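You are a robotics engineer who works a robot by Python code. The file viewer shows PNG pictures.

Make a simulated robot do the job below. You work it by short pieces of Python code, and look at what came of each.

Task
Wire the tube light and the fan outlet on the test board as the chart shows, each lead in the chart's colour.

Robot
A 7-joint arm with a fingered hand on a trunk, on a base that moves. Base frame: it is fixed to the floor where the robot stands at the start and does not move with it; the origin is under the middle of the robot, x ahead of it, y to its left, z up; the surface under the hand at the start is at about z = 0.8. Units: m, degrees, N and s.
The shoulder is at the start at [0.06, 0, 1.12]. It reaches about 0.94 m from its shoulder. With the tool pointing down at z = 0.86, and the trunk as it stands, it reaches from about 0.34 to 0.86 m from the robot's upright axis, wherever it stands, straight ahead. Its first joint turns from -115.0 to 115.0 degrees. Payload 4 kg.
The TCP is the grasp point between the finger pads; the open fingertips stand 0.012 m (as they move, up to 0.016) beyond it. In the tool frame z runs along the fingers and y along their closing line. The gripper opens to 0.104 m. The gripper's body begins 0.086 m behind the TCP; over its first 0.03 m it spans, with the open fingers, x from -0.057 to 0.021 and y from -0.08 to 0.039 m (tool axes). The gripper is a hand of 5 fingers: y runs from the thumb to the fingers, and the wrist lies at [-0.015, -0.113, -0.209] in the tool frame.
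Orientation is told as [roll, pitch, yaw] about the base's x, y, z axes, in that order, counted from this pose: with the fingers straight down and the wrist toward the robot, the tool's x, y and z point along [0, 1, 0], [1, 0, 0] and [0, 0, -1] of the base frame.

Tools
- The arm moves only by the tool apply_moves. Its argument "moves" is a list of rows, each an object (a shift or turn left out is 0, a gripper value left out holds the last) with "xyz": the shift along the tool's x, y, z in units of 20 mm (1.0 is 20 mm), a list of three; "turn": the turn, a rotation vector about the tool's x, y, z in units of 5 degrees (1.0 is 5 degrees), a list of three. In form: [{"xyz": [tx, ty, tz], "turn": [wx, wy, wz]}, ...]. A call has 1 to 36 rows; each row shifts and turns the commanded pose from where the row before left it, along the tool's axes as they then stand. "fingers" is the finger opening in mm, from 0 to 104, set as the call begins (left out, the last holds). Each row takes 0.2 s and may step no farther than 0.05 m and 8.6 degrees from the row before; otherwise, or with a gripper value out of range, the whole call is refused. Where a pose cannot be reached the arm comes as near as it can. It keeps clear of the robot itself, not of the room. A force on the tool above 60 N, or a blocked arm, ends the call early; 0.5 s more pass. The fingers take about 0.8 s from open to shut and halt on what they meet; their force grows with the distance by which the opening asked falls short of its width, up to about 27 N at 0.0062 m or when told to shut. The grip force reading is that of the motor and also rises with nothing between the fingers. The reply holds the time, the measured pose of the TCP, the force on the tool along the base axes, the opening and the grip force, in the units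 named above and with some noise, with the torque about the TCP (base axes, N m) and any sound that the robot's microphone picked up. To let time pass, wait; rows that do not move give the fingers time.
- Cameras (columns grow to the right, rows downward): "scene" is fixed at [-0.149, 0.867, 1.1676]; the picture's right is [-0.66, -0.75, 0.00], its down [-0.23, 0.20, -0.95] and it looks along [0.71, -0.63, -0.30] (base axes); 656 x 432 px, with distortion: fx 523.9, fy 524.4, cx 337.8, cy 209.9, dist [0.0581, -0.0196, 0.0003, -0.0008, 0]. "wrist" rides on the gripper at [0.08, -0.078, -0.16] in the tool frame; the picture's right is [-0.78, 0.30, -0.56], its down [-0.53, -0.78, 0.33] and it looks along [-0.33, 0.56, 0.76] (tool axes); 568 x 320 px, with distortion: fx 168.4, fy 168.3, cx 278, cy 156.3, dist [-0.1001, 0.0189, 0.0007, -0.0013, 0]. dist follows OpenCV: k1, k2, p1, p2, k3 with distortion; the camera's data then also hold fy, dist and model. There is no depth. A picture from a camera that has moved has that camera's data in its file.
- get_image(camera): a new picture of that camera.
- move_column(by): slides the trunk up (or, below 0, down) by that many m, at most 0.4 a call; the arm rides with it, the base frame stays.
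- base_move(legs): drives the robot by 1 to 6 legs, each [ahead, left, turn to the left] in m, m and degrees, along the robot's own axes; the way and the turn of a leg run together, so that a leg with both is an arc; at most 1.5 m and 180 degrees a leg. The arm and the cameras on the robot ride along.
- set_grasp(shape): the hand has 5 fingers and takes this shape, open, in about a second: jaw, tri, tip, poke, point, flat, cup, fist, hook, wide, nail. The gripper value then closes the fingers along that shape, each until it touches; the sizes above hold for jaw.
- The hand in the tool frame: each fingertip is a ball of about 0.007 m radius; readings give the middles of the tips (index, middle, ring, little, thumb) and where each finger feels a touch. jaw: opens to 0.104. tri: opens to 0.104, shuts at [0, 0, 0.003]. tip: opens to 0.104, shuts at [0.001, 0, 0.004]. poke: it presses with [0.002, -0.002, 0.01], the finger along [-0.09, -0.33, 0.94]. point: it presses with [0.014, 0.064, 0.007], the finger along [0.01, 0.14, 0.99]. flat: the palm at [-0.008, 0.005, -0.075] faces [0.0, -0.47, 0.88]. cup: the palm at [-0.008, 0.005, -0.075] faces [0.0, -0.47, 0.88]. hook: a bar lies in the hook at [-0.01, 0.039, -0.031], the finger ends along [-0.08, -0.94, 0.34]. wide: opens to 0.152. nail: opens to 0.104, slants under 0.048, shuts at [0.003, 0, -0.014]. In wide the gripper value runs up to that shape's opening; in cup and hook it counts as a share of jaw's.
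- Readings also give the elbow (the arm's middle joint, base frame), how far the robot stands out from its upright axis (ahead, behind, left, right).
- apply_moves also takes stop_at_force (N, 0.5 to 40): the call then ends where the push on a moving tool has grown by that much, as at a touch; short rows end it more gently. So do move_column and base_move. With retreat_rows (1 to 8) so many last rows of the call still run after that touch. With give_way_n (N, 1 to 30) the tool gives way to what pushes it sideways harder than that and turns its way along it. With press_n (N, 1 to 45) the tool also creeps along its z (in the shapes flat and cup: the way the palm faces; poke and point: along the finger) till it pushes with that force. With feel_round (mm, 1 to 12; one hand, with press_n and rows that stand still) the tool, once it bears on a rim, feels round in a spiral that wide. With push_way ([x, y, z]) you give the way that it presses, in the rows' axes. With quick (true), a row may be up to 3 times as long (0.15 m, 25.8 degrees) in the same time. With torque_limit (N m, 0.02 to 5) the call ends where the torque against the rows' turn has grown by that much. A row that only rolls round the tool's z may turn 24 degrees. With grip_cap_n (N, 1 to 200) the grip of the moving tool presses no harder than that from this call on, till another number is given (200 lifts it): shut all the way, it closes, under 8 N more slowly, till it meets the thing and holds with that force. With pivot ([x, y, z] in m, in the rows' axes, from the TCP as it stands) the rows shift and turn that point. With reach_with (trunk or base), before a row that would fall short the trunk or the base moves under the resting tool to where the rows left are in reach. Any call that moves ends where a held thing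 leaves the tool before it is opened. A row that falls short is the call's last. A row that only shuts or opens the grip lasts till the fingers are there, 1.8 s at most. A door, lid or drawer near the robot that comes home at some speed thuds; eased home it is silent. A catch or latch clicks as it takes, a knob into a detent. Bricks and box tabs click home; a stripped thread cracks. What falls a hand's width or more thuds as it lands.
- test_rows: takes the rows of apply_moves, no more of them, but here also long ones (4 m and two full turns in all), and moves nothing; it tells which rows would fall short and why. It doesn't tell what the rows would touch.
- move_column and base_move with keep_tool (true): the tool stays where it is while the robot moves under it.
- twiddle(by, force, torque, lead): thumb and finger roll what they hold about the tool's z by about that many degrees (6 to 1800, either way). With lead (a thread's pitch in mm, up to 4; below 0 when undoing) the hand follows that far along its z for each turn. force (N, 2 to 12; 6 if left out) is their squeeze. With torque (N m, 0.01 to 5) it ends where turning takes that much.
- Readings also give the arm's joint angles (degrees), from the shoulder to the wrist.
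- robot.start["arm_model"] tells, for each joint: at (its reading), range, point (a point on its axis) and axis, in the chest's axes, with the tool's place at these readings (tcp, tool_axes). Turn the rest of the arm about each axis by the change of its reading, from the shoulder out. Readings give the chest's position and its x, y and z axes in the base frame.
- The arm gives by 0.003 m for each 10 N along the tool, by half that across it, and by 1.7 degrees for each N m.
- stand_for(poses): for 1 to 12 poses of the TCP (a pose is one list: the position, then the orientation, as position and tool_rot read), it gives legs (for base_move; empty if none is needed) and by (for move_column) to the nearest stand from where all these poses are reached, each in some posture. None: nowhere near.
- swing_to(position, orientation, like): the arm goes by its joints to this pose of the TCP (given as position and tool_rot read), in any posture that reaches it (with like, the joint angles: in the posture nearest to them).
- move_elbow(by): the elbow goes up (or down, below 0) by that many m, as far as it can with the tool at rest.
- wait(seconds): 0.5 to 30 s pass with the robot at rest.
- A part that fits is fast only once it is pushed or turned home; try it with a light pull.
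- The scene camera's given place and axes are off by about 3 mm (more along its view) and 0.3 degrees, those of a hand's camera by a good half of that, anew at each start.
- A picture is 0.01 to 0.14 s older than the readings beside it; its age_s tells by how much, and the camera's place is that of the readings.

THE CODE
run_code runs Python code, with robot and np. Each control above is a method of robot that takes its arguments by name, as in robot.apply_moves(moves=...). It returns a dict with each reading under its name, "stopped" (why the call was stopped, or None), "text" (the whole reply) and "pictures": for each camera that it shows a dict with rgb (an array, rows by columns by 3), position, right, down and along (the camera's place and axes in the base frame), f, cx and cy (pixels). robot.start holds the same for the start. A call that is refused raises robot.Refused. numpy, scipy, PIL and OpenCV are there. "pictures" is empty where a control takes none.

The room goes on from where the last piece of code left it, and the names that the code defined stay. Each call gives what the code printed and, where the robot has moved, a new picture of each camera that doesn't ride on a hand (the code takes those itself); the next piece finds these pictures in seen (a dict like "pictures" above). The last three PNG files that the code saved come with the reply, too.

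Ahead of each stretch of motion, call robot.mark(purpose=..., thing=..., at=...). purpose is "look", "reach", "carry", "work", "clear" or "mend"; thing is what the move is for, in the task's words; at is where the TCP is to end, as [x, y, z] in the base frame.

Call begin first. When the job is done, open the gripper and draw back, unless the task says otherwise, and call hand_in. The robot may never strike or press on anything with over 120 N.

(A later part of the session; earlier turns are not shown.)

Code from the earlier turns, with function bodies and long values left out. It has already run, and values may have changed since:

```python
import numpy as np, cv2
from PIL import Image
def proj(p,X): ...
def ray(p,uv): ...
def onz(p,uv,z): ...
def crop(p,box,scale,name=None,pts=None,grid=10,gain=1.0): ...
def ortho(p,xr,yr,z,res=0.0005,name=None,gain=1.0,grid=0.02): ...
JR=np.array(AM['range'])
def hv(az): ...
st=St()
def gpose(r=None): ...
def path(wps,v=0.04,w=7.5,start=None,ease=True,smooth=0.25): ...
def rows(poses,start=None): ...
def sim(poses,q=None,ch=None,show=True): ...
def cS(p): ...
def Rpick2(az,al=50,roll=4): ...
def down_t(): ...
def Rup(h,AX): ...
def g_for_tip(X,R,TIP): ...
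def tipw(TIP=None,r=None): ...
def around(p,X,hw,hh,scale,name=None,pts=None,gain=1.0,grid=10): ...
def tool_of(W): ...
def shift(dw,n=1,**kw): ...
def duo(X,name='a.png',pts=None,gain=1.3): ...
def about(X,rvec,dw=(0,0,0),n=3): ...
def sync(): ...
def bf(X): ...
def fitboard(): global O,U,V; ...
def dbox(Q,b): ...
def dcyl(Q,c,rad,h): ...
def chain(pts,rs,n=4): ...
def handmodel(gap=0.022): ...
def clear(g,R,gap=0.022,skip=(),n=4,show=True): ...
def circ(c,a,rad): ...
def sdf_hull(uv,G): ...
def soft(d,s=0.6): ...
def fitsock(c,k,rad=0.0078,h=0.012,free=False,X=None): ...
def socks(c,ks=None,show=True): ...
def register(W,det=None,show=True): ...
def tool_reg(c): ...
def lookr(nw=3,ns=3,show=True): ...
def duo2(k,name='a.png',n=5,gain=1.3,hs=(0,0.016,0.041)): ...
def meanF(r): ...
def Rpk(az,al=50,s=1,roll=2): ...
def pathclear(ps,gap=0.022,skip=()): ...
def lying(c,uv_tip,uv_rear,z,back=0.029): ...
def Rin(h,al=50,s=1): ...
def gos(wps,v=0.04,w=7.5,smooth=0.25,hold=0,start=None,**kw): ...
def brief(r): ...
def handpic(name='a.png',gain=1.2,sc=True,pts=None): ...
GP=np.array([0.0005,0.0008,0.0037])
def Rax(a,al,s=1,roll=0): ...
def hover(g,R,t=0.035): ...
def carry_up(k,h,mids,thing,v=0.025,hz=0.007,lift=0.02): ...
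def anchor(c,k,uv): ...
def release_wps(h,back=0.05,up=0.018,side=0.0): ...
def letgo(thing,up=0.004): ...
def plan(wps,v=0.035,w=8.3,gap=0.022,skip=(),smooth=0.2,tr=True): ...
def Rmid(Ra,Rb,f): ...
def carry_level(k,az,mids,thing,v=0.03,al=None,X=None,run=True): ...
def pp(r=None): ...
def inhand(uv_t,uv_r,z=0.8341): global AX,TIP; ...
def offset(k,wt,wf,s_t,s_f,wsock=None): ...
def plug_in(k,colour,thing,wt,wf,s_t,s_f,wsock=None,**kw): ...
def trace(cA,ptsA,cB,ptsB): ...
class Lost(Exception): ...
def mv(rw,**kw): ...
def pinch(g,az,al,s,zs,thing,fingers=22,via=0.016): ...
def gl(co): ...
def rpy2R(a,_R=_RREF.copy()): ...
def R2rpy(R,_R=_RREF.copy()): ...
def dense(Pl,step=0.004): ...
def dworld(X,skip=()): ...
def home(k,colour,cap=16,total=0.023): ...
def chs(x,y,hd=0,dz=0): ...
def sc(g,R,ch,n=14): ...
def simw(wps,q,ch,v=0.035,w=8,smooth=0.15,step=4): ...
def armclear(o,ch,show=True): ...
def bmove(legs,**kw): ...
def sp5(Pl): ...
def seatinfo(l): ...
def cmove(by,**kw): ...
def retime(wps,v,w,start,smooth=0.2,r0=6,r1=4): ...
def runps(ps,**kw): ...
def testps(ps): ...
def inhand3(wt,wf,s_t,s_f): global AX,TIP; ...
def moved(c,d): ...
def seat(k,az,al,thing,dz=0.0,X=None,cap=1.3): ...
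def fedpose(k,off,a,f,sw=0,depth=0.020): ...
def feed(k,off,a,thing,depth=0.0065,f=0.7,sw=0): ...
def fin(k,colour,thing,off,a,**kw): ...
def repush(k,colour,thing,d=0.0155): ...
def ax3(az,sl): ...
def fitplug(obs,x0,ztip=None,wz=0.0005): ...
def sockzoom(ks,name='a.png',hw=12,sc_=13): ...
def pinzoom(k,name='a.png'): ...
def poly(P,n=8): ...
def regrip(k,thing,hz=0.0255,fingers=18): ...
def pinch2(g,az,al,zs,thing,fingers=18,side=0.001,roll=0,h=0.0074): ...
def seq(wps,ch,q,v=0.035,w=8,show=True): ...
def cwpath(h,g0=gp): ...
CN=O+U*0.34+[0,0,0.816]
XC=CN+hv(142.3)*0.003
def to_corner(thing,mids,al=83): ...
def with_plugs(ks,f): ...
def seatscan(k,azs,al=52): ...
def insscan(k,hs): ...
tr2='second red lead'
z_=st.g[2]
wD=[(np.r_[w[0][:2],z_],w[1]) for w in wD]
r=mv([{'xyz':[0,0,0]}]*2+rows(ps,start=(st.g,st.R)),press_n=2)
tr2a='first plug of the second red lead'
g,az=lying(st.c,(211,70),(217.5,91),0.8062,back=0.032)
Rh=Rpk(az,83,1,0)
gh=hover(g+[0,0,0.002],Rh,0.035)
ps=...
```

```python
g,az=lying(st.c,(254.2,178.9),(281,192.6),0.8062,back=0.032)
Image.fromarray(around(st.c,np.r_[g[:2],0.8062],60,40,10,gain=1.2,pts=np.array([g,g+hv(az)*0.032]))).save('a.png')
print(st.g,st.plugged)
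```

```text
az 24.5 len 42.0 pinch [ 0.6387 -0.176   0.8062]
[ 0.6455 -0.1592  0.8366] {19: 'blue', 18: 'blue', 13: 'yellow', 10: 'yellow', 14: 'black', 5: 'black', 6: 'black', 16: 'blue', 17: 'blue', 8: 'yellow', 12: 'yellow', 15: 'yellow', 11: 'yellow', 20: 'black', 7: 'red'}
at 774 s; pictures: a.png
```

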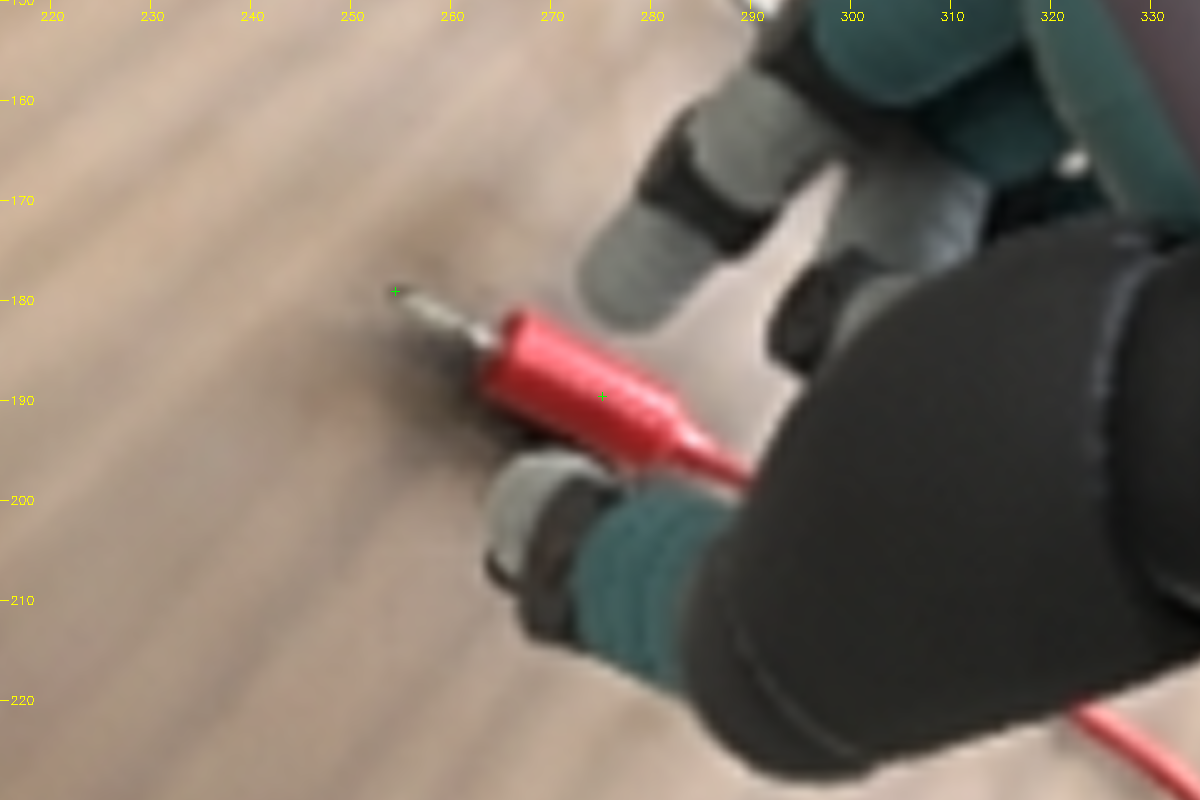

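```python
r=pinch2(g,az,83,0.7998,tr2a,fingers=18,side=0.0005,h=0.0064)
lookr(4,2)
handpic('a.png',sc=False)
Image.fromarray(st.c['rgb']).resize((1136,640)).save('b.png')
print(st.r['joint angles'])
```

```text
t 774.8 G [ 0.6385 -0.177   0.8091] F [-0.1 -0.1  2.5] grip 0.0 d 32.6 touch T q [7, 83, 4, 89, 61, -36, -3]   
t 775.9 G [ 0.6378 -0.1752  0.8081] F [-0.6  1.   3. ] grip 5.0 d 20.9 touch IT q [7, 83, 4, 89, 61, -36, -3]   
775.9 touch dz [np.float64(-0.8), np.float64(-4.3)] d 20.9 gap 0.0083 F 3.04 grip 5.0 Gz 0.8081
pp [ 0.0006 -0.0009  0.0036]
register: few sockets []
view 206 G(reg) [ 0.6379 -0.1752  0.8071] [  7.1   0.2 -65.4] reading-reg [-0.1  0.   0.9]
Traceback (most recent call last):
  File "code324", line 4, in <module>
    Image.fromarray(st.c['rgb']).resize((1136,640)).save('b.png')
    ~~~~~~~~~~~~~~~^^^^^^^^^^^^^
TypeError: Cannot handle this data type: (1, 1, 3), <f8
at 776 s; pictures: scene, a.png
```

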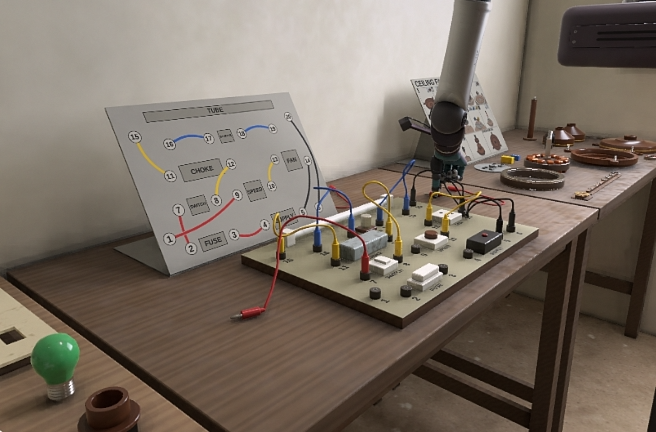

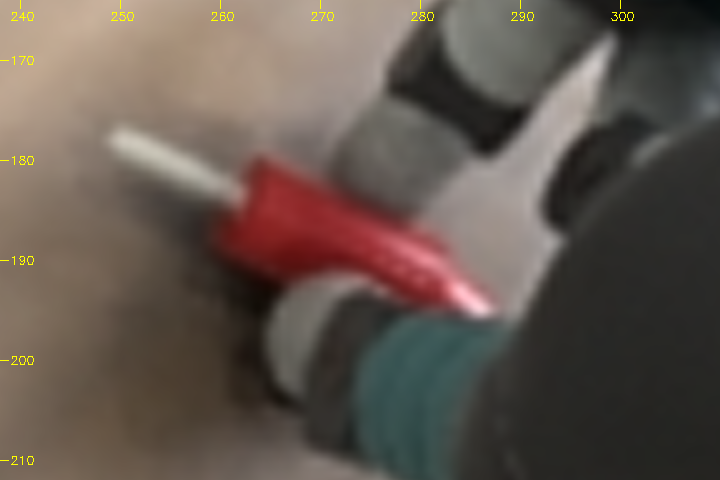

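```python
Image.fromarray(np.clip(st.c['rgb'],0,255).astype(np.uint8)).resize((1136,640)).save('b.png')
def trycorner(mids,al=83):
    Rs=Rpk(142.3,al)
    wps=[(st.g+[0,0,0.015],st.R)]+[(np.array(m),Rpk(a,al)) for m,a in mids]+[(XC+[0.004,-0.004,0.028],Rs),(XC+[0,0,0.018],Rs)]
    ps=path(wps,v=0.025,w=8,start=(st.g,st.R),smooth=0.1); o=sim(ps); pathclear(ps,0.012); print(np.round(o[:,:7]).astype(int)); testps(ps); return ps
print(XC,CN)
ps=trycorner([((0.63,-0.16,0.845),50),((0.63,-0.13,0.85),90),((0.645,-0.09,0.85),125)])
```

```text
[ 0.6565 -0.0512  0.816 ] [ 0.6589 -0.053   0.816 ]
sim n 17 end [ 50. 104.  59.  76. -63.  30. -43.   0.] min [  8.  76.   3.  76. -65. -35. -43.   0.] max [ 52. 104.  59. 100.  60.  30.   1.   0.]
path clearance [(24.3, 'index', 'table', 0), (25.3, 'index', 'board', 16), (34.5, 'index', 'board', 15)]
[[  8  81   4  90  60 -35  -3]
 [  9  79   3  94  50 -34   0]
 [ 11  78   3  97  39 -33   1]
 [ 13  76   4  99  29 -33   1]
 [ 16  76   5  99  19 -32   1]
 [ 19  76   7 100  10 -32   0]
 [ 22  76   8  99   1 -30  -2]
 [ 24  76  10  99  -8 -28  -3]
 [ 28  76  12  98 -17 -25  -4]
 [ 31  77  15  96 -26 -21  -6]
 [ 34  79  20  94 -36 -16  -7]
 [ 39  81  26  92 -46 -10  -8]
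 [ 45  86  35  89 -57   0 -11]
 [ 51  93  47  86 -65  12 -20]
 [ 52  99  54  82 -65  22 -31]
 [ 51 103  59  77 -63  29 -41]
 [ 50 104  59  76 -63  30 -43]]
every row is in reach
at 776 s; pictures: scene, b.png
```

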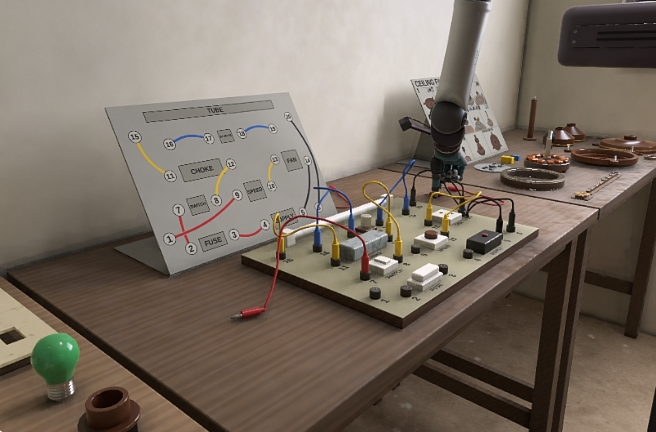

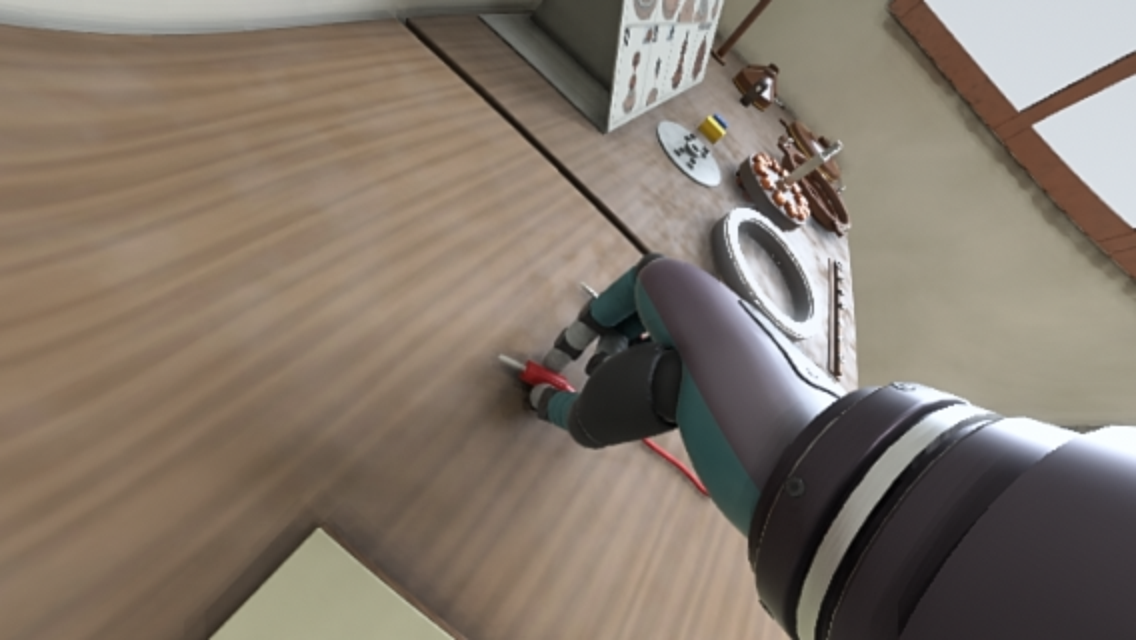

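```python
for l in st.log[-75:]:
    if 'joint angles' in l:
        g_,R_=gpose(l); x=R_[:,0]; 
        print(l['t'],np.round(g_,3),'az %.0f'%(np.degrees(np.arctan2(-R_[0,1],R_[1,1]))%360 ),np.round(R2rpy(R_)),np.round(l['joint angles']).astype(int),np.round(l['elbow'],2) if 'elbow' in l else '',np.round(l['robot x, y, heading'],2) if 'robot x, y, heading' in l else '',l['grasp_force'])
```

```text
89  -3 116 -30 -88 -69] [0.4  0.27 1.29] [0.   0.37 0.1 ] 0.0
606.9 [0.53  0.234 1.019] az 295 [25.  1. 25.] [  29   54   -6   89 -117  -56   84] [0.31 0.23 1.49] [0.   0.37 0.1 ] 0.1
609.6 [ 0.53  -0.119  1.019] az 295 [25.  1. 25.] [  29   54   -6   89 -117  -56   84] [ 0.31 -0.13  1.49] [ 0.    0.01 -0.  ] 0.0
611.4 [ 0.531 -0.119  0.909] az 295 [25.  1. 25.] [  29   54   -6   89 -117  -56   84] [ 0.31 -0.13  1.38] [ 0.    0.01 -0.  ] 0.0
614.0 [ 0.58  -0.187  0.84 ] az 270 [33. -0.  0.] [  36   68   -5   78 -102  -51   92] [ 0.32 -0.18  1.3 ] [ 0.    0.01 -0.  ] 0.0
616.9 [ 0.582 -0.185  0.84 ] az 270 [33. -0.  0.] [ 40  60   2 104 -90 -45  69] [ 0.39 -0.26  1.35] [ 0.09 -0.07  0.  ] 0.0
618.9 [ 0.593 -0.183  0.808] az 272 [33. -0.  2.] [ 38  66   2  98 -90 -45  68] [ 0.4  -0.27  1.31] [ 0.09 -0.07  0.  ] 0.1
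620.3 [ 0.593 -0.184  0.81 ] az 272 [33. -0.  2.] [ 38  66   2  98 -90 -45  68] [ 0.4  -0.27  1.32] [ 0.09 -0.07  0.  ] 4.8
621.8 [ 0.594 -0.182  0.819] az 272 [33. -0.  2.] [ 38  64   2 100 -90 -45  69] [ 0.4  -0.26  1.33] [ 0.09 -0.07  0.  ] 3.3
623.3 [ 0.585 -0.184  0.829] az 278 [6. 0. 8.] [ 27  54  -1 112 -62 -30  32] [ 0.4  -0.19  1.38] [ 0.09 -0.07  0.  ] 0.0
624.9 [ 0.595 -0.189  0.809] az 278 [ 6. -0.  8.] [ 26  58  -2 109 -58 -30  29] [ 0.42 -0.2   1.36] [ 0.09 -0.07  0.  ] 0.1
626.0 [ 0.596 -0.19   0.807] az 277 [ 6. -0.  7.] [ 26  58  -2 109 -58 -30  29] [ 0.42 -0.2   1.36] [ 0.09 -0.07  0.  ] 4.9
627.2 [ 0.594 -0.19   0.819] az 277 [ 6. -0.  7.] [ 26  56  -2 110 -59 -30  30] [ 0.41 -0.2   1.37] [ 0.09 -0.07  0.  ] 5.0
630.3 [ 0.588 -0.029  0.849] az 272 [6. 2. 2.] [ -4  48  -6 120 -22 -25  25] [ 0.41 -0.05  1.4 ] [ 0.09 -0.07  0.  ] 5.5
631.3 [ 0.591 -0.027  0.837] az 272 [6. 2. 2.] [ -6  51  -6 119 -20 -27  24] [ 0.42 -0.04  1.39] [ 0.09 -0.07  0.  ] 5.3
633.2 [ 0.59  -0.028  0.835] az 272 [38.  2.  2.] [ 33  63  16 112 -69 -34  56] [ 0.41 -0.23  1.33] [ 0.09 -0.07  0.  ] 1.5
634.7 [ 0.592 -0.027  0.834] az 272 [38.  2.  2.] [ 33  63  16 112 -69 -34  56] [ 0.41 -0.23  1.33] [ 0.09 -0.07  0.  ] 7.2
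642.3 [ 0.59  -0.028  0.863] az 82 [-52.  -3. 172.] [ 47  96  68  68 151 -92   1] [ 0.39 -0.32  1.14] [ 0.09 -0.07  0.  ] 7.4
650.4 [ 0.588 -0.026  0.851] az 82 [-52.  -3. 172.] [ 48  99  70  68 148 -92   2] [ 0.38 -0.32  1.12] [ 0.09 -0.07  0.  ] 6.8
651.1 [ 0.588 -0.026  0.851] az 82 [-52.  -3. 172.] [ 48  99  70  68 148 -92   2] [ 0.38 -0.32  1.12] [ 0.09 -0.07  0.  ] 15.8
653.0 [ 0.587 -0.028  0.841] az 82 [-52.  -3. 172.] [ 47 100  70  66 147 -92   0] [ 0.38 -0.32  1.12] [ 0.09 -0.07  0.  ] 16.2
654.0 [ 0.589 -0.027  0.839] az 82 [-52.  -3. 172.] [ 47 100  70  67 147 -92   1] [ 0.38 -0.32  1.11] [ 0.09 -0.07  0.  ] 0.0
655.2 [ 0.588 -0.027  0.855] az 82 [-52.  -3. 172.] [ 48  99  70  68 148 -92   2] [ 0.38 -0.32  1.12] [ 0.09 -0.07  0.  ] 0.0
656.7 [ 0.588 -0.027  0.855] az 82 [-52.  -3. 172.] [ 48  99  70  68 148 -92   2] [ 0.38 -0.32  1.12] [ 0.09 -0.07  0.  ] 15.8
658.4 [ 0.588 -0.027  0.847] az 82 [-52.  -3. 172.] [ 47 100  70  67 148 -92   1] [ 0.39 -0.32  1.12] [ 0.09 -0.07  0.  ] 15.8
659.4 [ 0.589 -0.026  0.845] az 82 [-52.  -3. 172.] [ 47 100  70  67 147 -92   1] [ 0.38 -0.32  1.11] [ 0.09 -0.07  0.  ] 0.0
664.8 [ 0.788 -0.133  0.838] az 204 [  7.  -0. -66.] [ 25  80  50  71  73 -66 -55] [ 0.46 -0.21  1.24] [ 0.09 -0.07  0.  ] 0.0
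666.0 [ 0.785 -0.146  0.808] az 202 [  7.  -0. -68.] [ 26  83  48  70  72 -64 -53] [ 0.46 -0.22  1.22] [ 0.09 -0.07  0.  ] 0.0
667.6 [ 0.785 -0.146  0.808] az 202 [  7.  -0. -68.] [ 26  83  48  70  72 -64 -53] [ 0.46 -0.22  1.22] [ 0.09 -0.07  0.  ] 4.9
669.3 [ 0.783 -0.148  0.824] az 202 [  7.  -0. -68.] [ 26  81  49  72  73 -65 -53] [ 0.46 -0.22  1.23] [ 0.09 -0.07  0.  ] 5.2
672.8 [ 0.781 -0.147  1.044] az 202 [  7.   0. -68.] [ 26  81  49  71  73 -65 -54] [ 0.46 -0.22  1.45] [ 0.09 -0.07  0.  ] 5.6
674.3 [ 0.783 -0.147  1.045] az 202 [  7.   0. -68.] [ 11  71  20  72  98 -47 -52] [ 0.47 -0.13  1.51] [ 0.09 -0.07  0.  ] 5.2
681.9 [ 0.55  -0.131  1.343] az 345 [15.  0. 75.] [  35   29   15   89 -151  -82   81] [ 0.29 -0.16  1.71] [ 0.09 -0.07  0.  ] 3.8
684.9 [ 0.548 -0.13   1.144] az 345 [15.  0. 75.] [  35   29   15   90 -151  -82   81] [ 0.29 -0.16  1.51] [ 0.09 -0.07  0.  ] 5.1
687.8 [ 0.503 -0.142  0.837] az 311 [ 7.  0. 41.] [  55   61   26  115 -117  -17   37] [ 0.33 -0.32  1.37] [ 0.09 -0.07  0.  ] 0.0
689.0 [ 0.518 -0.143  0.808] az 312 [ 7. -0. 42.] [  53   66   24  110 -119  -18   37] [ 0.34 -0.33  1.34] [ 0.09 -0.07  0.  ] 0.1
690.3 [ 0.518 -0.143  0.808] az 312 [ 7. -0. 42.] [  53   66   24  110 -119  -18   37] [ 0.34 -0.33  1.34] [ 0.09 -0.07  0.  ] 5.0
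691.7 [ 0.519 -0.144  0.82 ] az 312 [ 7. -0. 42.] [  52   64   24  111 -118  -19   39] [ 0.34 -0.32  1.35] [ 0.09 -0.07  0.  ] 5.6
694.0 [ 0.657 -0.053  0.837] az 322 [ 7.  2. 52.] [  21   64   13   88 -128  -31   68] [ 0.44 -0.18  1.35] [ 0.09 -0.07  0.  ] 4.7
699.8 [ 0.657 -0.05   0.825] az 322 [ 7.  2. 53.] [  21   66   14   87 -129  -29   68] [ 0.45 -0.18  1.35] [ 0.09 -0.07  0.  ] 5.0
702.1 [ 0.658 -0.05   0.822] az 322 [38.  2. 53.] [  18   82    4   58 -135  -68   97] [ 0.48 -0.17  1.25] [ 0.09 -0.07  0.  ] 1.4
703.0 [ 0.658 -0.05   0.822] az 322 [38.  2. 53.] [  18   82    4   58 -135  -68   97] [ 0.48 -0.17  1.25] [ 0.09 -0.07  0.  ] 6.3
706.1 [ 0.658 -0.05   1.021] az 322 [38.  2. 53.] [  18   81    5   58 -136  -68   97] [ 0.48 -0.18  1.45] [ 0.09 -0.07  0.  ] 6.0
710.9 [ 0.621 -0.101  1.346] az 335 [22.  2. 65.] [  21   38    4   75 -144  -84   96] [ 0.35 -0.14  1.68] [ 0.09 -0.07  0.  ] 5.8
714.7 [0.473 0.255 1.347] az 335 [22.  2. 65.] [  21   38    4   76 -144  -84   96] [0.2  0.21 1.68] [-0.06  0.28  0.5 ] 6.1
725.4 [0.393 0.546 1.011] az 341 [27.  2. 71.] [  -2   72   17   86 -131  -37   84] [0.34 0.3  1.51] [-0.06  0.28  0.5 ] 5.8
726.9 [0.397 0.53  0.99 ] az 342 [24.  2. 72.] [  -1   74   16   85 -132  -36   80] [0.34 0.3  1.5 ] [-0.06  0.28  0.5 ] 6.2
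738.8 [0.383 0.328 0.87 ] az 348 [-53.   2.  78.] [ -6 102 -10 103 -24 -87 -68] [0.35 0.33 1.33] [-0.06  0.28  0.5 ] 6.4
741.9 [0.388 0.33  0.859] az 348 [-54.  -1.  78.] [ -5 105 -10  99 -25 -89 -67] [0.34 0.32 1.31] [-0.06  0.28  0.5 ] 6.1
743.1 [0.385 0.33  0.86 ] az 348 [-59.  -5.  78.] [ -3 109 -10  96 -26 -96 -69] [0.33 0.31 1.29] [-0.06  0.28  0.5 ] 6.3
744.0 [0.384 0.33  0.864] az 348 [-59.  -5.  78.] [ -4 109 -10  97 -26 -96 -69] [0.33 0.31 1.29] [-0.06  0.28  0.5 ] 5.8
749.1 [0.386 0.331 0.855] az 348 [-59.  -5.  78.] [ -3 110  -9  95 -26 -95 -68] [0.33 0.31 1.28] [-0.06  0.28  0.5 ] 5.5
749.8 [0.387 0.331 0.855] az 348 [-59.  -5.  78.] [ -3 110  -9  95 -26 -95 -68] [0.33 0.31 1.28] [-0.06  0.28  0.5 ] 16.0
752.0 [0.386 0.332 0.841] az 348 [-59.  -5.  78.] [ -3 112  -9  92 -26 -95 -68] [0.33 0.31 1.27] [-0.06  0.28  0.5 ] 15.4
752.9 [0.385 0.331 0.845] az 348 [-58.  -5.  78.] [ -3 111  -9  93 -26 -95 -68] [0.33 0.31 1.28] [-0.06  0.28  0.5 ] 0.1
757.5 [0.553 0.29  1.09 ] az 295 [ 5.  0. 25.] [ 44  69  48  95 -72  13  16] [0.24 0.07 1.53] [-0.06  0.28  0.5 ] 0.0
760.0 [ 0.701 -0.062  1.09 ] az 295 [ 5.  0. 25.] [ 44  68  48  95 -72  13  16] [ 0.39 -0.29  1.53] [ 0.09 -0.07  0.3 ] 0.1
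761.5 [ 0.703 -0.063  1.01 ] az 295 [ 5.  0. 25.] [ 44  68  48  95 -72  13  16] [ 0.39 -0.29  1.45] [ 0.09 -0.07  0.3 ] 0.1
763.5 [ 0.767 -0.051  0.811] az 292 [ 4.  0. 22.] [ 31  98  43  62 -77   8  11] [ 0.45 -0.24  1.27] [ 0.09 -0.07  0.3 ] 0.1
769.3 [ 0.521 -0.26   0.808] az 250 [  4.  -0. -20.] [ 37  82   0 104 -20 -43   3] [ 0.43 -0.27  1.37] [ 0.09 -0.07  0.3 ] 0.1
770.7 [ 0.539 -0.242  0.842] az 243 [  4.  -0. -27.] [ 32  77   2 108  -8 -42   4] [ 0.44 -0.24  1.4 ] [ 0.09 -0.07  0.3 ] 0.0
773.5 [ 0.644 -0.159  0.838] az 204 [  7.  -0. -66.] [  6  78   5  92  67 -36  -7] [ 0.5  -0.09  1.39] [ 0.09 -0.07  0.3 ] 0.0
774.8 [ 0.638 -0.177  0.809] az 204 [  7.   0. -66.] [  7  83   4  89  61 -36  -3] [ 0.5  -0.1   1.36] [ 0.09 -0.07  0.3 ] 0.0
775.9 [ 0.638 -0.175  0.808] az 204 [  7.   0. -66.] [  7  83   4  89  61 -36  -3] [ 0.5  -0.1   1.36] [ 0.09 -0.07  0.3 ] 5.0
at 776 s; pictures: none, as the robot has not moved
```

```python
print(JR)
def fullsim(mids,al=83):
    Rs=Rpk(142.3,al)
    wps=[(st.g+[0,0,0.015],st.R)]+[(np.array(m),Rpk(a,al)) for m,a in mids]+[(XC+[0.004,-0.004,0.028],Rs),(XC+[0,0,0.018],Rs)]
    ps=path(wps,v=0.025,w=8,start=(st.g,st.R),smooth=0.1); o=sim(ps); print(np.round(o[:,5]).astype(int),'max step',np.abs(np.diff(o[:,:7],axis=0)).max().round(1))
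    p2=path([(XC+[0,0,0.006],Rs),(XC+[0,0,0.006],Rpk(142.3,52))],v=0.01,w=7,start=ps[-1],smooth=0); o2=sim(p2,q=o[-1,:7])
    p3=path([(XC+[0,0,0.05],Rpk(142.3,52)),(np.array([0.62,-0.10,1.14]),Rpk(155,68))],v=0.03,w=7,start=p2[-1]); o3=sim(p3,q=o2[-1,:7])
    return ps
ps=fullsim([((0.63,-0.16,0.845),50),((0.63,-0.13,0.85),90),((0.645,-0.09,0.85),125)])
ps=fullsim([((0.60,-0.17,0.845),50),((0.57,-0.16,0.85),90),((0.58,-0.14,0.85),130),((0.63,-0.09,0.85),140)])
ps=fullsim([((0.59,-0.18,0.84),50),((0.54,-0.17,0.84),90),((0.54,-0.15,0.845),130),((0.62,-0.10,0.85),142)])
```

```text
[[-112.  112.]
 [ -18.  155.]
 [-147.  147.]
 [   2.  152.]
 [-164.  164.]
 [-115.  115.]
 [-172.  172.]]
sim n 17 end [ 50. 104.  59.  76. -63.  30. -43.   0.] min [  8.  76.   3.  76. -65. -35. -43.   0.] max [ 52. 104.  59. 100.  60.  30.   1.   0.]
[-35 -34 -33 -33 -32 -32 -30 -28 -25 -21 -16 -10   0  12  22  29  30] max step 12.3
sim n 7 end [ 38. 117.  74.  37. -40.  69. -59.   0.] min [ 38. 105.  59.  37. -63.  30. -59.   0.] max [ 50. 117.  74.  75. -40.  69. -44.   0.]
sim n 12 end [ 59.  79.  80.  81. -37.  72. -47.   0.] min [ 39.  79.  71.  41. -41.  66. -57.   0.] max [ 59. 115.  80.  81. -37.  72. -46.   0.]
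sim n 20 end [  16.   82.    6.   76. -113.  -32.   53.    0.] min [   8.   75.    3.   76. -114.  -37.   -3.    0.] max [ 47.  82.  23. 106.  60. -13.  54.   0.]
[-35 -35 -35 -36 -37 -37 -36 -34 -32 -29 -25 -19 -13 -18 -23 -26 -29 -31 -32 -32] max step 22.9
sim n 7 end [  13.  102.  -11.   37. -117.  -74.   92.    0.] min [  12.   83.  -11.   37. -118.  -74.   53.    0.] max [  16.  102.    5.   75. -112.  -32.   92.    0.]
sim n 12 end [   1.   52.  -29.   81. -122.  -84.   75.    0.] min [   1.   52.  -29.   41. -122.  -84.   75.    0.] max [  12.   99.  -12.   81. -115.  -74.   92.    0.]
sim n 21 end [  13.   82.    1.   76. -107.  -35.   51.    0.] min [   8.   76.    1.   76. -109.  -39.   -3.    0.] max [ 40.  82.  10. 108.  60. -25.  52.   0.]
[-35 -35 -36 -37 -38 -39 -39 -38 -37 -34 -31 -27 -25 -27 -29 -31 -33 -35 -35 -35 -35] max step 14.8
sim n 7 end [  12.  102.  -13.   37. -115.  -75.   92.    0.] min [  10.   82.  -13.   37. -116.  -75.   51.    0.] max [  13.  102.    1.   75. -107.  -35.   92.    0.]
sim n 12 end [   1.   52.  -30.   81. -121.  -84.   74.    0.] min [   1.   52.  -30.   41. -121.  -84.   74.    0.] max [  11.  100.  -14.   81. -114.  -75.   91.    0.]
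at 776 s; pictures: none, as the robot has not moved
```

```python
mids=[((0.60,-0.178,0.83),55),((0.56,-0.168,0.832),95),((0.565,-0.15,0.84),130),((0.625,-0.095,0.85),142)]
ps=fullsim(mids); pathclear(ps,0.012); ok=testps(ps)
o=sim(ps,show=False)
if ok and o[:,5].max()<-15:
    to_corner(tr2a,mids)
```

```text
sim n 21 end [  15.   82.    4.   76. -110.  -33.   52.    0.] min [   8.   78.    3.   76. -113.  -36.   -3.    0.] max [ 44.  82.  17. 103.  60. -19.  53.   0.]
[-35 -35 -35 -36 -36 -36 -36 -35 -33 -31 -28 -23 -19 -20 -25 -28 -30 -33 -33 -33 -33] max step 18.5
sim n 7 end [  12.  102.  -12.   37. -117.  -75.   92.    0.] min [  11.   83.  -12.   37. -117.  -75.   52.    0.] max [  15.  102.    3.   75. -110.  -33.   92.    0.]
sim n 12 end [   1.   52.  -29.   81. -122.  -84.   75.    0.] min [   1.   52.  -29.   41. -122.  -84.   75.    0.] max [  12.  100.  -13.   81. -115.  -75.   91.    0.]
path clearance [(24.2, 'index', 'table', 0), (25.3, 'index', 'board', 20), (29.3, 'index', 'table', 1)]
every row is in reach
t 777.2 G [ 0.6377 -0.1745  0.8191] F [-0.4  0.1 -0.4] grip 5.1 d 20.9 touch IT q [7, 81, 4, 90, 62, -36, -3]   
sim n 21 end [  15.   82.    4.   76. -110.  -33.   52.    0.] min [   8.   78.    3.   76. -113.  -36.   -3.    0.] max [ 45.  82.  17. 103.  60. -18.  53.   0.]
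path clearance [(25.3, 'index', 'board', 20), (33.6, 'index', 'board', 19), (34.7, 'index', 'table', 4)]
t 781.8 G [ 0.6568 -0.0517  0.8333] F [-0.5 -0.2  0.2] grip 5.3 d 21.0 touch IT q [18, 82, 8, 76, -115, -30, 54]   
register: few sockets []
view 207 G(reg) [ 0.6582 -0.0514  0.8333] [ 6.6  2.3 52.4] reading-reg [-1.4 -0.4 -0.1]
781.8 touch dz [np.float64(-0.2), np.float64(-0.6)] d 21.0 gap 0.0077 F 0.2 grip 5.3 Gz 0.8333
[ 0.0006 -0.0009  0.0037]
at 783 s; pictures: scene, a.png
```

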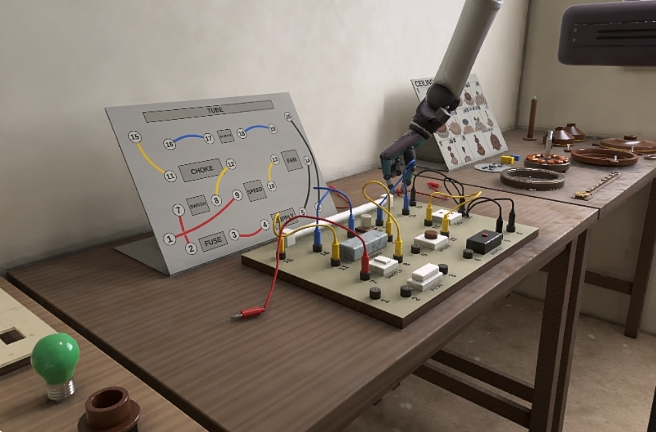

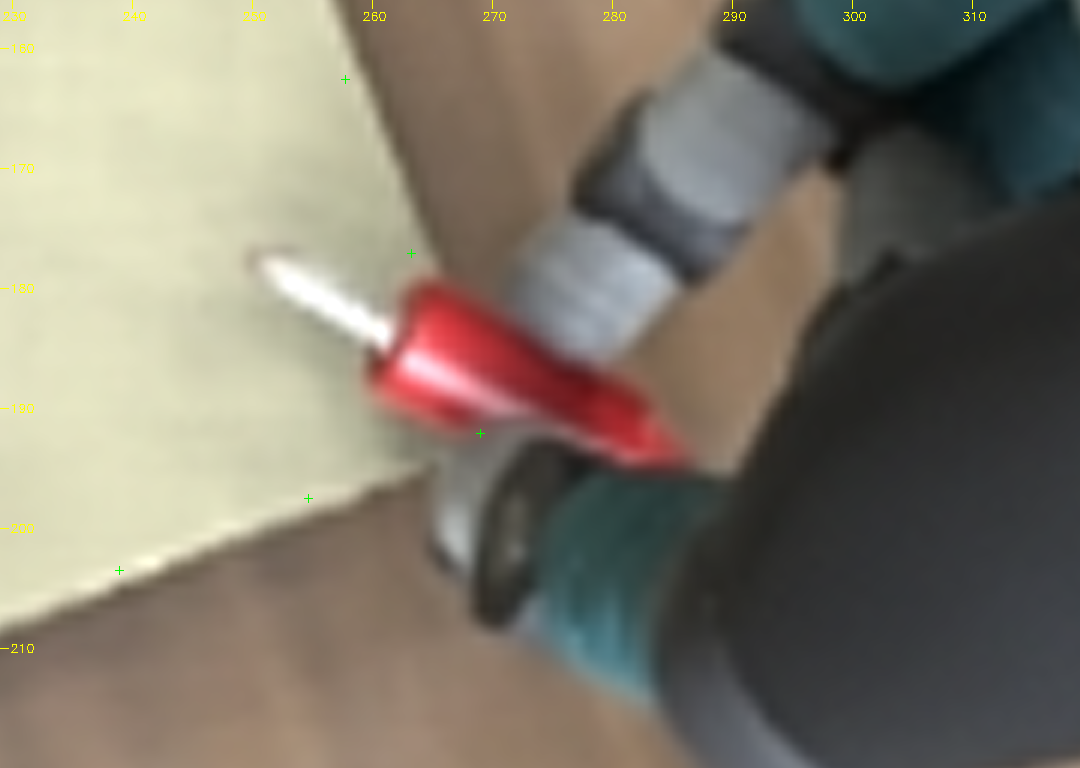

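```python
Cn=onz(st.c,[(271.2,192.2)],0.816)[0]; print(Cn,Cn-CN)
seat(None,142.3,52,tr2a,dz=0,X=Cn+hv(142.3)*0.0035)
```

```text
[ 0.6618 -0.0538  0.816 ] [ 0.0029 -0.0008  0.    ]
t 784.1 G [ 0.6592 -0.0508  0.8241] F [-1.   0.2  4.8] grip 5.1 d 21.0 touch IT q [17, 84, 8, 74, -115, -31, 54]   
t 787.1 G [ 0.658  -0.0509  0.8219] F [ 0.2 -0.   0.2] grip 1.6 d 20.0 touch IT q [16, 102, -3, 36, -127, -72, 94]   
register: few sockets [3]
reg n 1 rot [-0.04  0.01 -0.06] mm [-0.   0.3  0. ] med res 0.04
view 208 G(reg) [ 0.6573 -0.0489  0.8204] [38.1  1.9 52.5] reading-reg [ 0.7 -2.   1.5]
pinch above the plug axis, mm: -1.6 pp [ 0.0006 -0.0004  0.0026]
787.1 touch dz [np.float64(3.3), np.float64(-3.0)] d 20.0 gap 0.0077 F 0.18 grip 1.6 Gz 0.8219
at 787 s; pictures: scene, a.png
```

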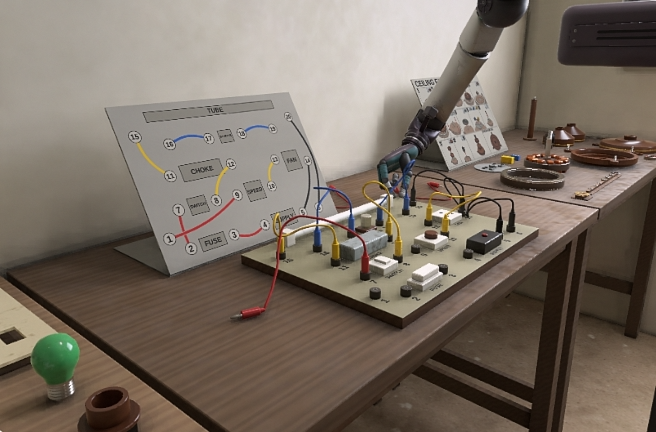

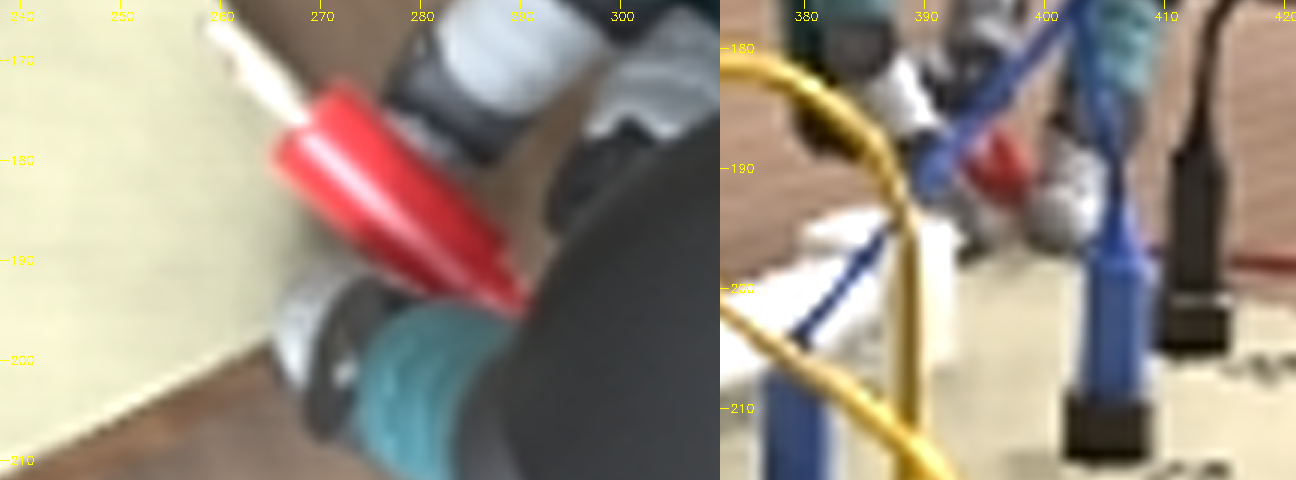

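```python
lookr(6,6)
a=around(st.c,st.g,48,36,12,gain=1.0); Image.fromarray(a).save('a.png')
b=around(st.s,st.g,26,20,24,gain=1.3,grid=5); Image.fromarray(b).save('b.png')
Image.fromarray(np.clip(st.c['rgb'],0,255).astype(np.uint8)).resize((1136,640)).save('c.png')
print(st.r['fingertips'],st.r['touch'])
```

```text
register: few sockets [3]
reg n 1 rot [-0.04  0.01 -0.06] mm [-0.   0.3  0. ] med res 0.04
view 209 G(reg) [ 0.6573 -0.0489  0.8204] [38.1  1.9 52.5] reading-reg [ 0.7 -2.   1.5]
[[0.0014, 0.0093, 0.0038], [-0.0097, -0.0038, -0.0496], [-0.0249, -0.0071, -0.0574], [-0.0354, -0.0072, -0.0652], [-0.0002, -0.0107, 0.0014]] [[0.0029, 0.0058, 0.0009], None, None, None, [-0.0002, -0.0069, 0.0051]]
at 787 s; pictures: a.png, b.png, c.png
```

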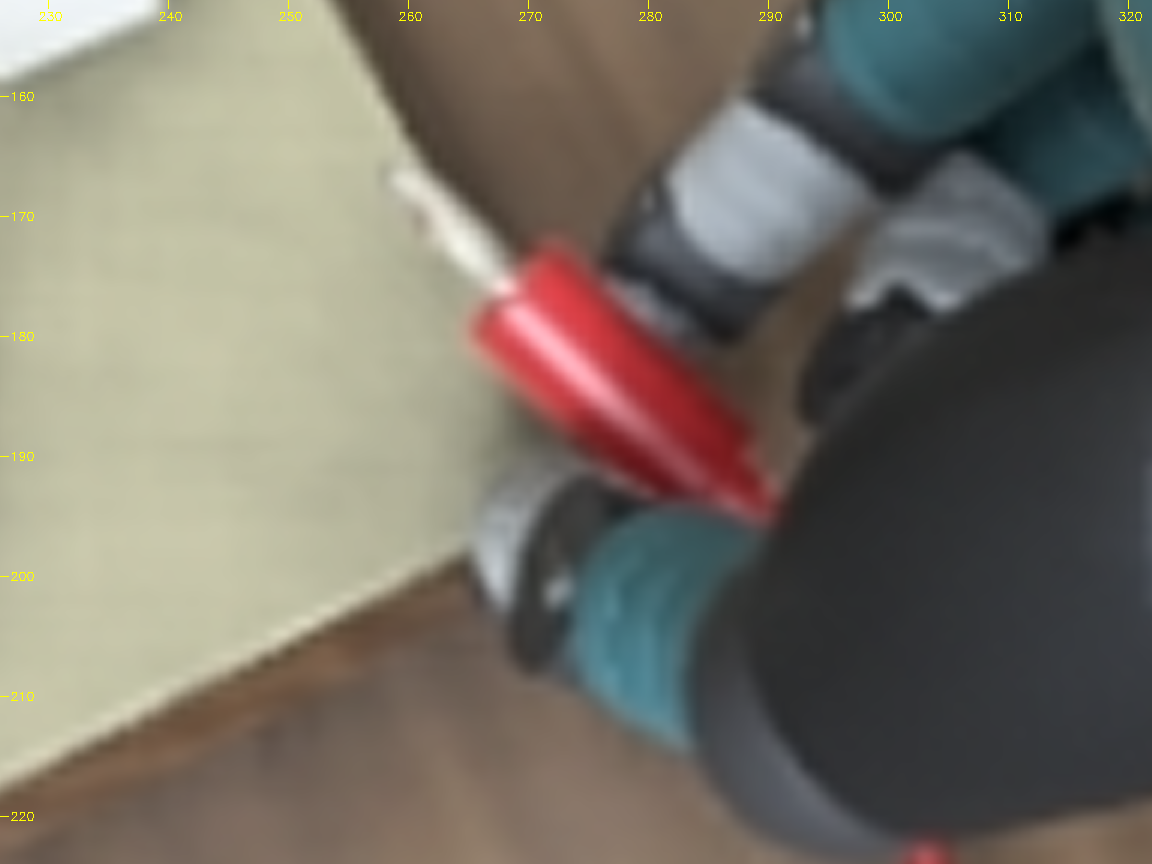

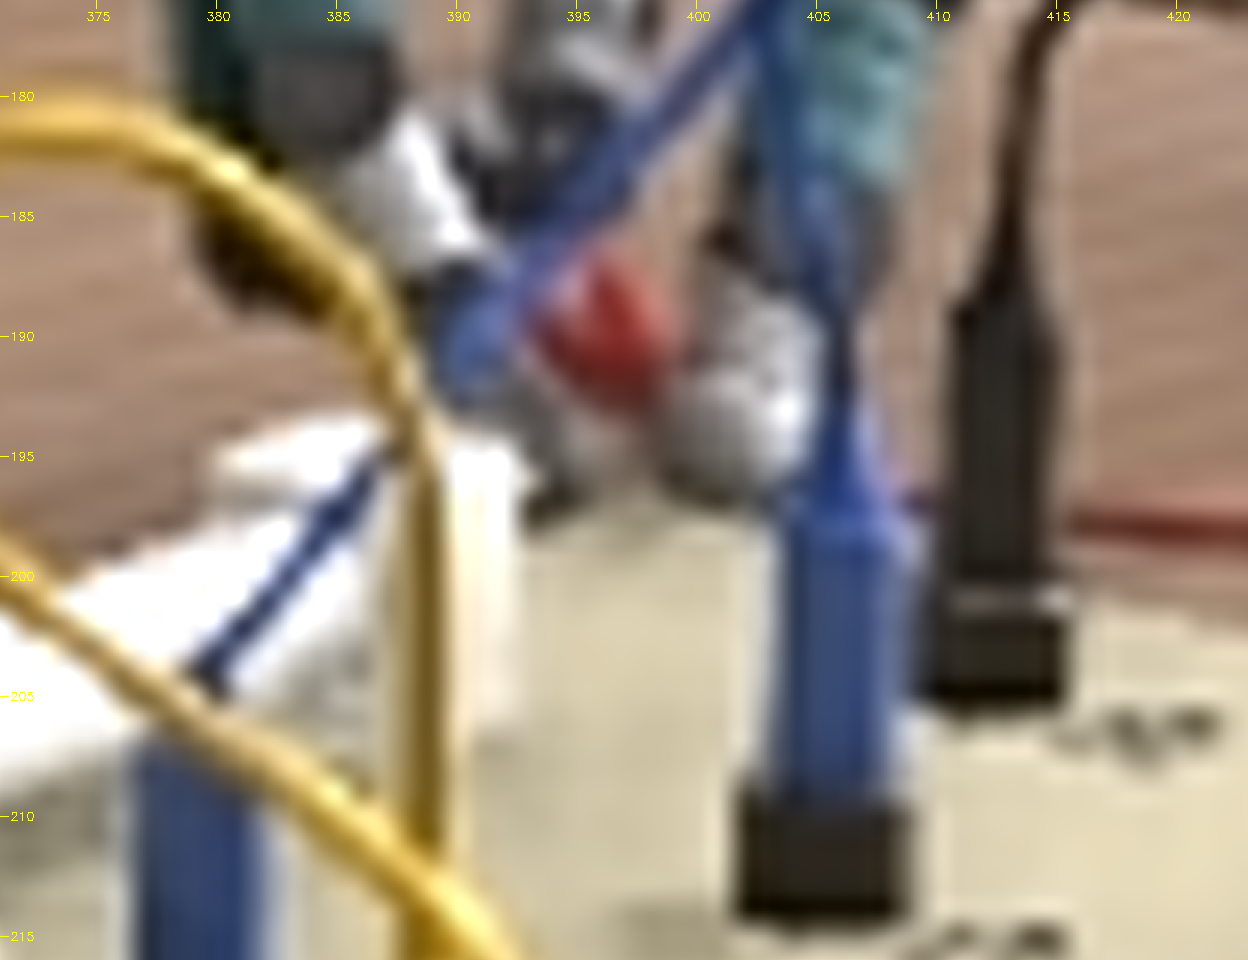

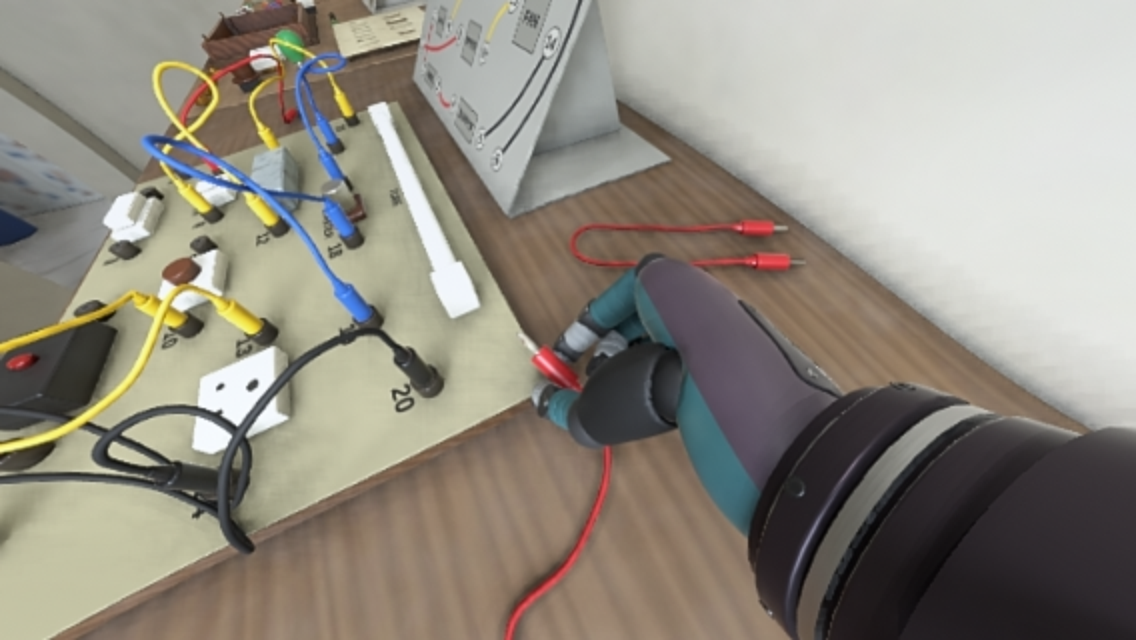

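```python
def stretch(a):
    a=a.astype(float); lo=np.percentile(a,1); hi=np.percentile(a,99); return np.clip((a-lo)/(hi-lo)*255,0,255).astype(np.uint8)
f=np.array(st.r['fingertips']); Fw=st.p+f[[0,4]]@st.R.T; print(Fw, proj(st.s,Fw), proj(st.c,Fw))
# plug points on the mid plane between the fingers
for uv in [(258.8,166.2),(268.3,176.3),(284.3,190.8),(290.5,195)]:
    d=ray(st.c,np.array([uv]))[0] if True else None
    o=np.array(st.c['position']); ot=(o-st.p)@st.R; dt=d@st.R
    for y0 in (-0.0005,0.002):
        t=(y0-ot[1])/dt[1]; Pt=ot+t*dt; Pw=o+t*d
        print(uv,y0,'tool',np.round(Pt*1000,1),'world',np.round(Pw,4),'scene',np.round(proj(st.s,Pw)[0],1))
b=around(st.s,st.g+[0,0,0.008],12,10,40,gain=1.2,grid=2,pts=Fw); Image.fromarray(b).save('b.png')
```

```text
[[ 0.6619 -0.0417  0.8206]
 [ 0.6519 -0.0592  0.8222]] [[393.1684 195.593 ]
 [401.2051 194.4827]] [[275.7619 181.3252]
 [272.6172 196.9433]]
(258.8, 166.2) -0.0005 tool [ 36.6  -0.5 -22.4] world [ 0.6476 -0.0413  0.8632] scene [398.2 179.5]
(258.8, 166.2) 0.002 tool [ 35.2   2.  -18. ] world [ 0.6478 -0.0385  0.8588] scene [397.2 181.5]
(268.3, 176.3) -0.0005 tool [ 20.6  -0.5 -15.2] world [ 0.6538 -0.0467  0.8477] scene [397.5 184.9]
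(268.3, 176.3) 0.002 tool [ 18.7   2.  -10.6] world [ 0.6542 -0.044   0.8428] scene [396.6 187.1]
(284.3, 190.8) -0.0005 tool [-7.8 -0.5 -6. ] world [ 0.6665 -0.0575  0.8229] scene [396.2 193.1]
(284.3, 190.8) 0.002 tool [-10.7   2.   -1.1] world [ 0.6673 -0.0552  0.8172] scene [395.2 195.5]
(290.5, 195) -0.0005 tool [-17.9  -0.5  -5. ] world [ 0.6722 -0.0622  0.8159] scene [395.7 195. ]
(290.5, 195) 0.002 tool [-21.1   2.   -0. ] world [ 0.6732 -0.06    0.81  ] scene [394.7 197.5]
at 787 s; pictures: b.png
```

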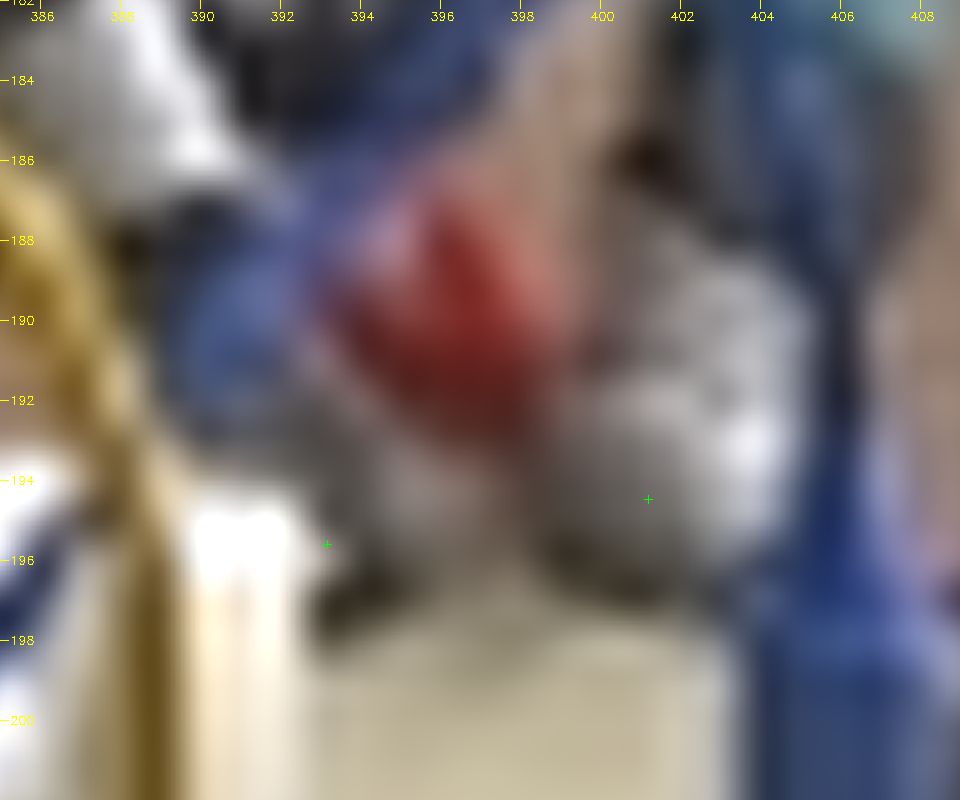

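```python
T,A=fitplug([(st.c,(258.8,166.2),0),(st.c,(268.3,176.3),0.016),(st.c,(284.3,190.8),0.041),(st.s,(395.7,189.2),0.016)],np.r_[0.645,-0.03,0.84,130,-15])
for s_ in (0,0.016,0.032,0.041):
    P=T-A*s_; print(s_,np.round(P,4),'tool',np.round((P-st.p)@st.R*1000,1),'scene',np.round(proj(st.s,P)[0],1))
print('axis tool',A@st.R, 'GP',GP)
```

```text
tip [ 0.6484 -0.0261  0.8387] az 113.1 slope -1.3 sd [0.3 0.4 0.7 0.8 1.9] res [-0.   0.4 -0.1 -0.6  0.1  0.3 -0.3 -0.1]
0 [ 0.6484 -0.0261  0.8387] tool [28.5 12.8  1.9] scene [393.2 190.6]
0.016 [ 0.6546 -0.0408  0.8383] tool [17.2  5.  -6.2] scene [395.4 189.1]
0.032 [ 0.6609 -0.0555  0.8379] tool [  5.8  -2.9 -14.2] scene [397.6 187.7]
0.041 [ 0.6644 -0.0638  0.8377] tool [ -0.6  -7.3 -18.8] scene [398.8 186.9]
axis tool [0.7098 0.4901 0.506 ] GP [0.0005 0.0008 0.0037]
at 787 s; pictures: none, as the robot has not moved
```

```python
Cn=onz(st.c,[(276.2,192.2)],0.816)[0]; print('corner',Cn,'pinch ahead of corner',(st.g-Cn)@hv(142.3),'side',(st.g-Cn)@hv(52.3))
tgt=np.r_[(Cn+hv(142.3)*0.009)[:2],0.8228]
robot.mark(purpose='mend',thing=tr2a+', let it settle on the board between the tips',at=[float(x) for x in tgt])
gos([(st.g+[0,0,0.0024],st.R),(tgt,st.R)],v=0.003,smooth=0.02)
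mv([{'xyz':[0,0,0]}]*2,fingers=11)
lookr(5,4); seatinfo(st.r); print(st.r['fingertips'],st.r['touch'])
a=around(st.c,st.g,48,36,12,gain=1.0); Image.fromarray(a).save('a.png')
b=around(st.s,st.g,26,20,24,gain=1.3,grid=5); Image.fromarray(b).save('b.png')
```

```text
corner [ 0.6581 -0.0529  0.816 ] pinch ahead of corner 0.0029937204511836747 side 0.0026417293726664045
t 788.3 G [ 0.6527 -0.0499  0.8254] F [ 3.  -0.7  1.4] grip 1.1 d 19.6 touch I q [16, 101, -3, 40, -127, -71, 93]   
t 789.5 G [ 0.6525 -0.0489  0.8249] F [ 2.3 -0.8  2.1] grip 0.0 d 28.3 touch I q [16, 101, -3, 40, -127, -71, 93]   
register: few sockets [3]
reg n 1 rot [0.01 0.01 0.02] mm [ 0.  -0.1  0. ] med res 0.01
view 210 G(reg) [ 0.6512 -0.0473  0.8235] [38.   1.7 52.5] reading-reg [ 1.4 -1.6  1.3]
789.5 touch dz [np.float64(-5.1), None] d 28.3 gap 0.0101 F 2.13 grip 0.0 Gz 0.8249
[[-0.0006, 0.0142, 0.0043], [-0.0098, -0.0039, -0.0474], [-0.0253, -0.007, -0.0557], [-0.0364, -0.0076, -0.0618], [0.0006, -0.0141, 0.0036]] [[0.0007, 0.0156, 0.0118], None, None, None, None]
at 792 s; pictures: scene, a.png, b.png
```

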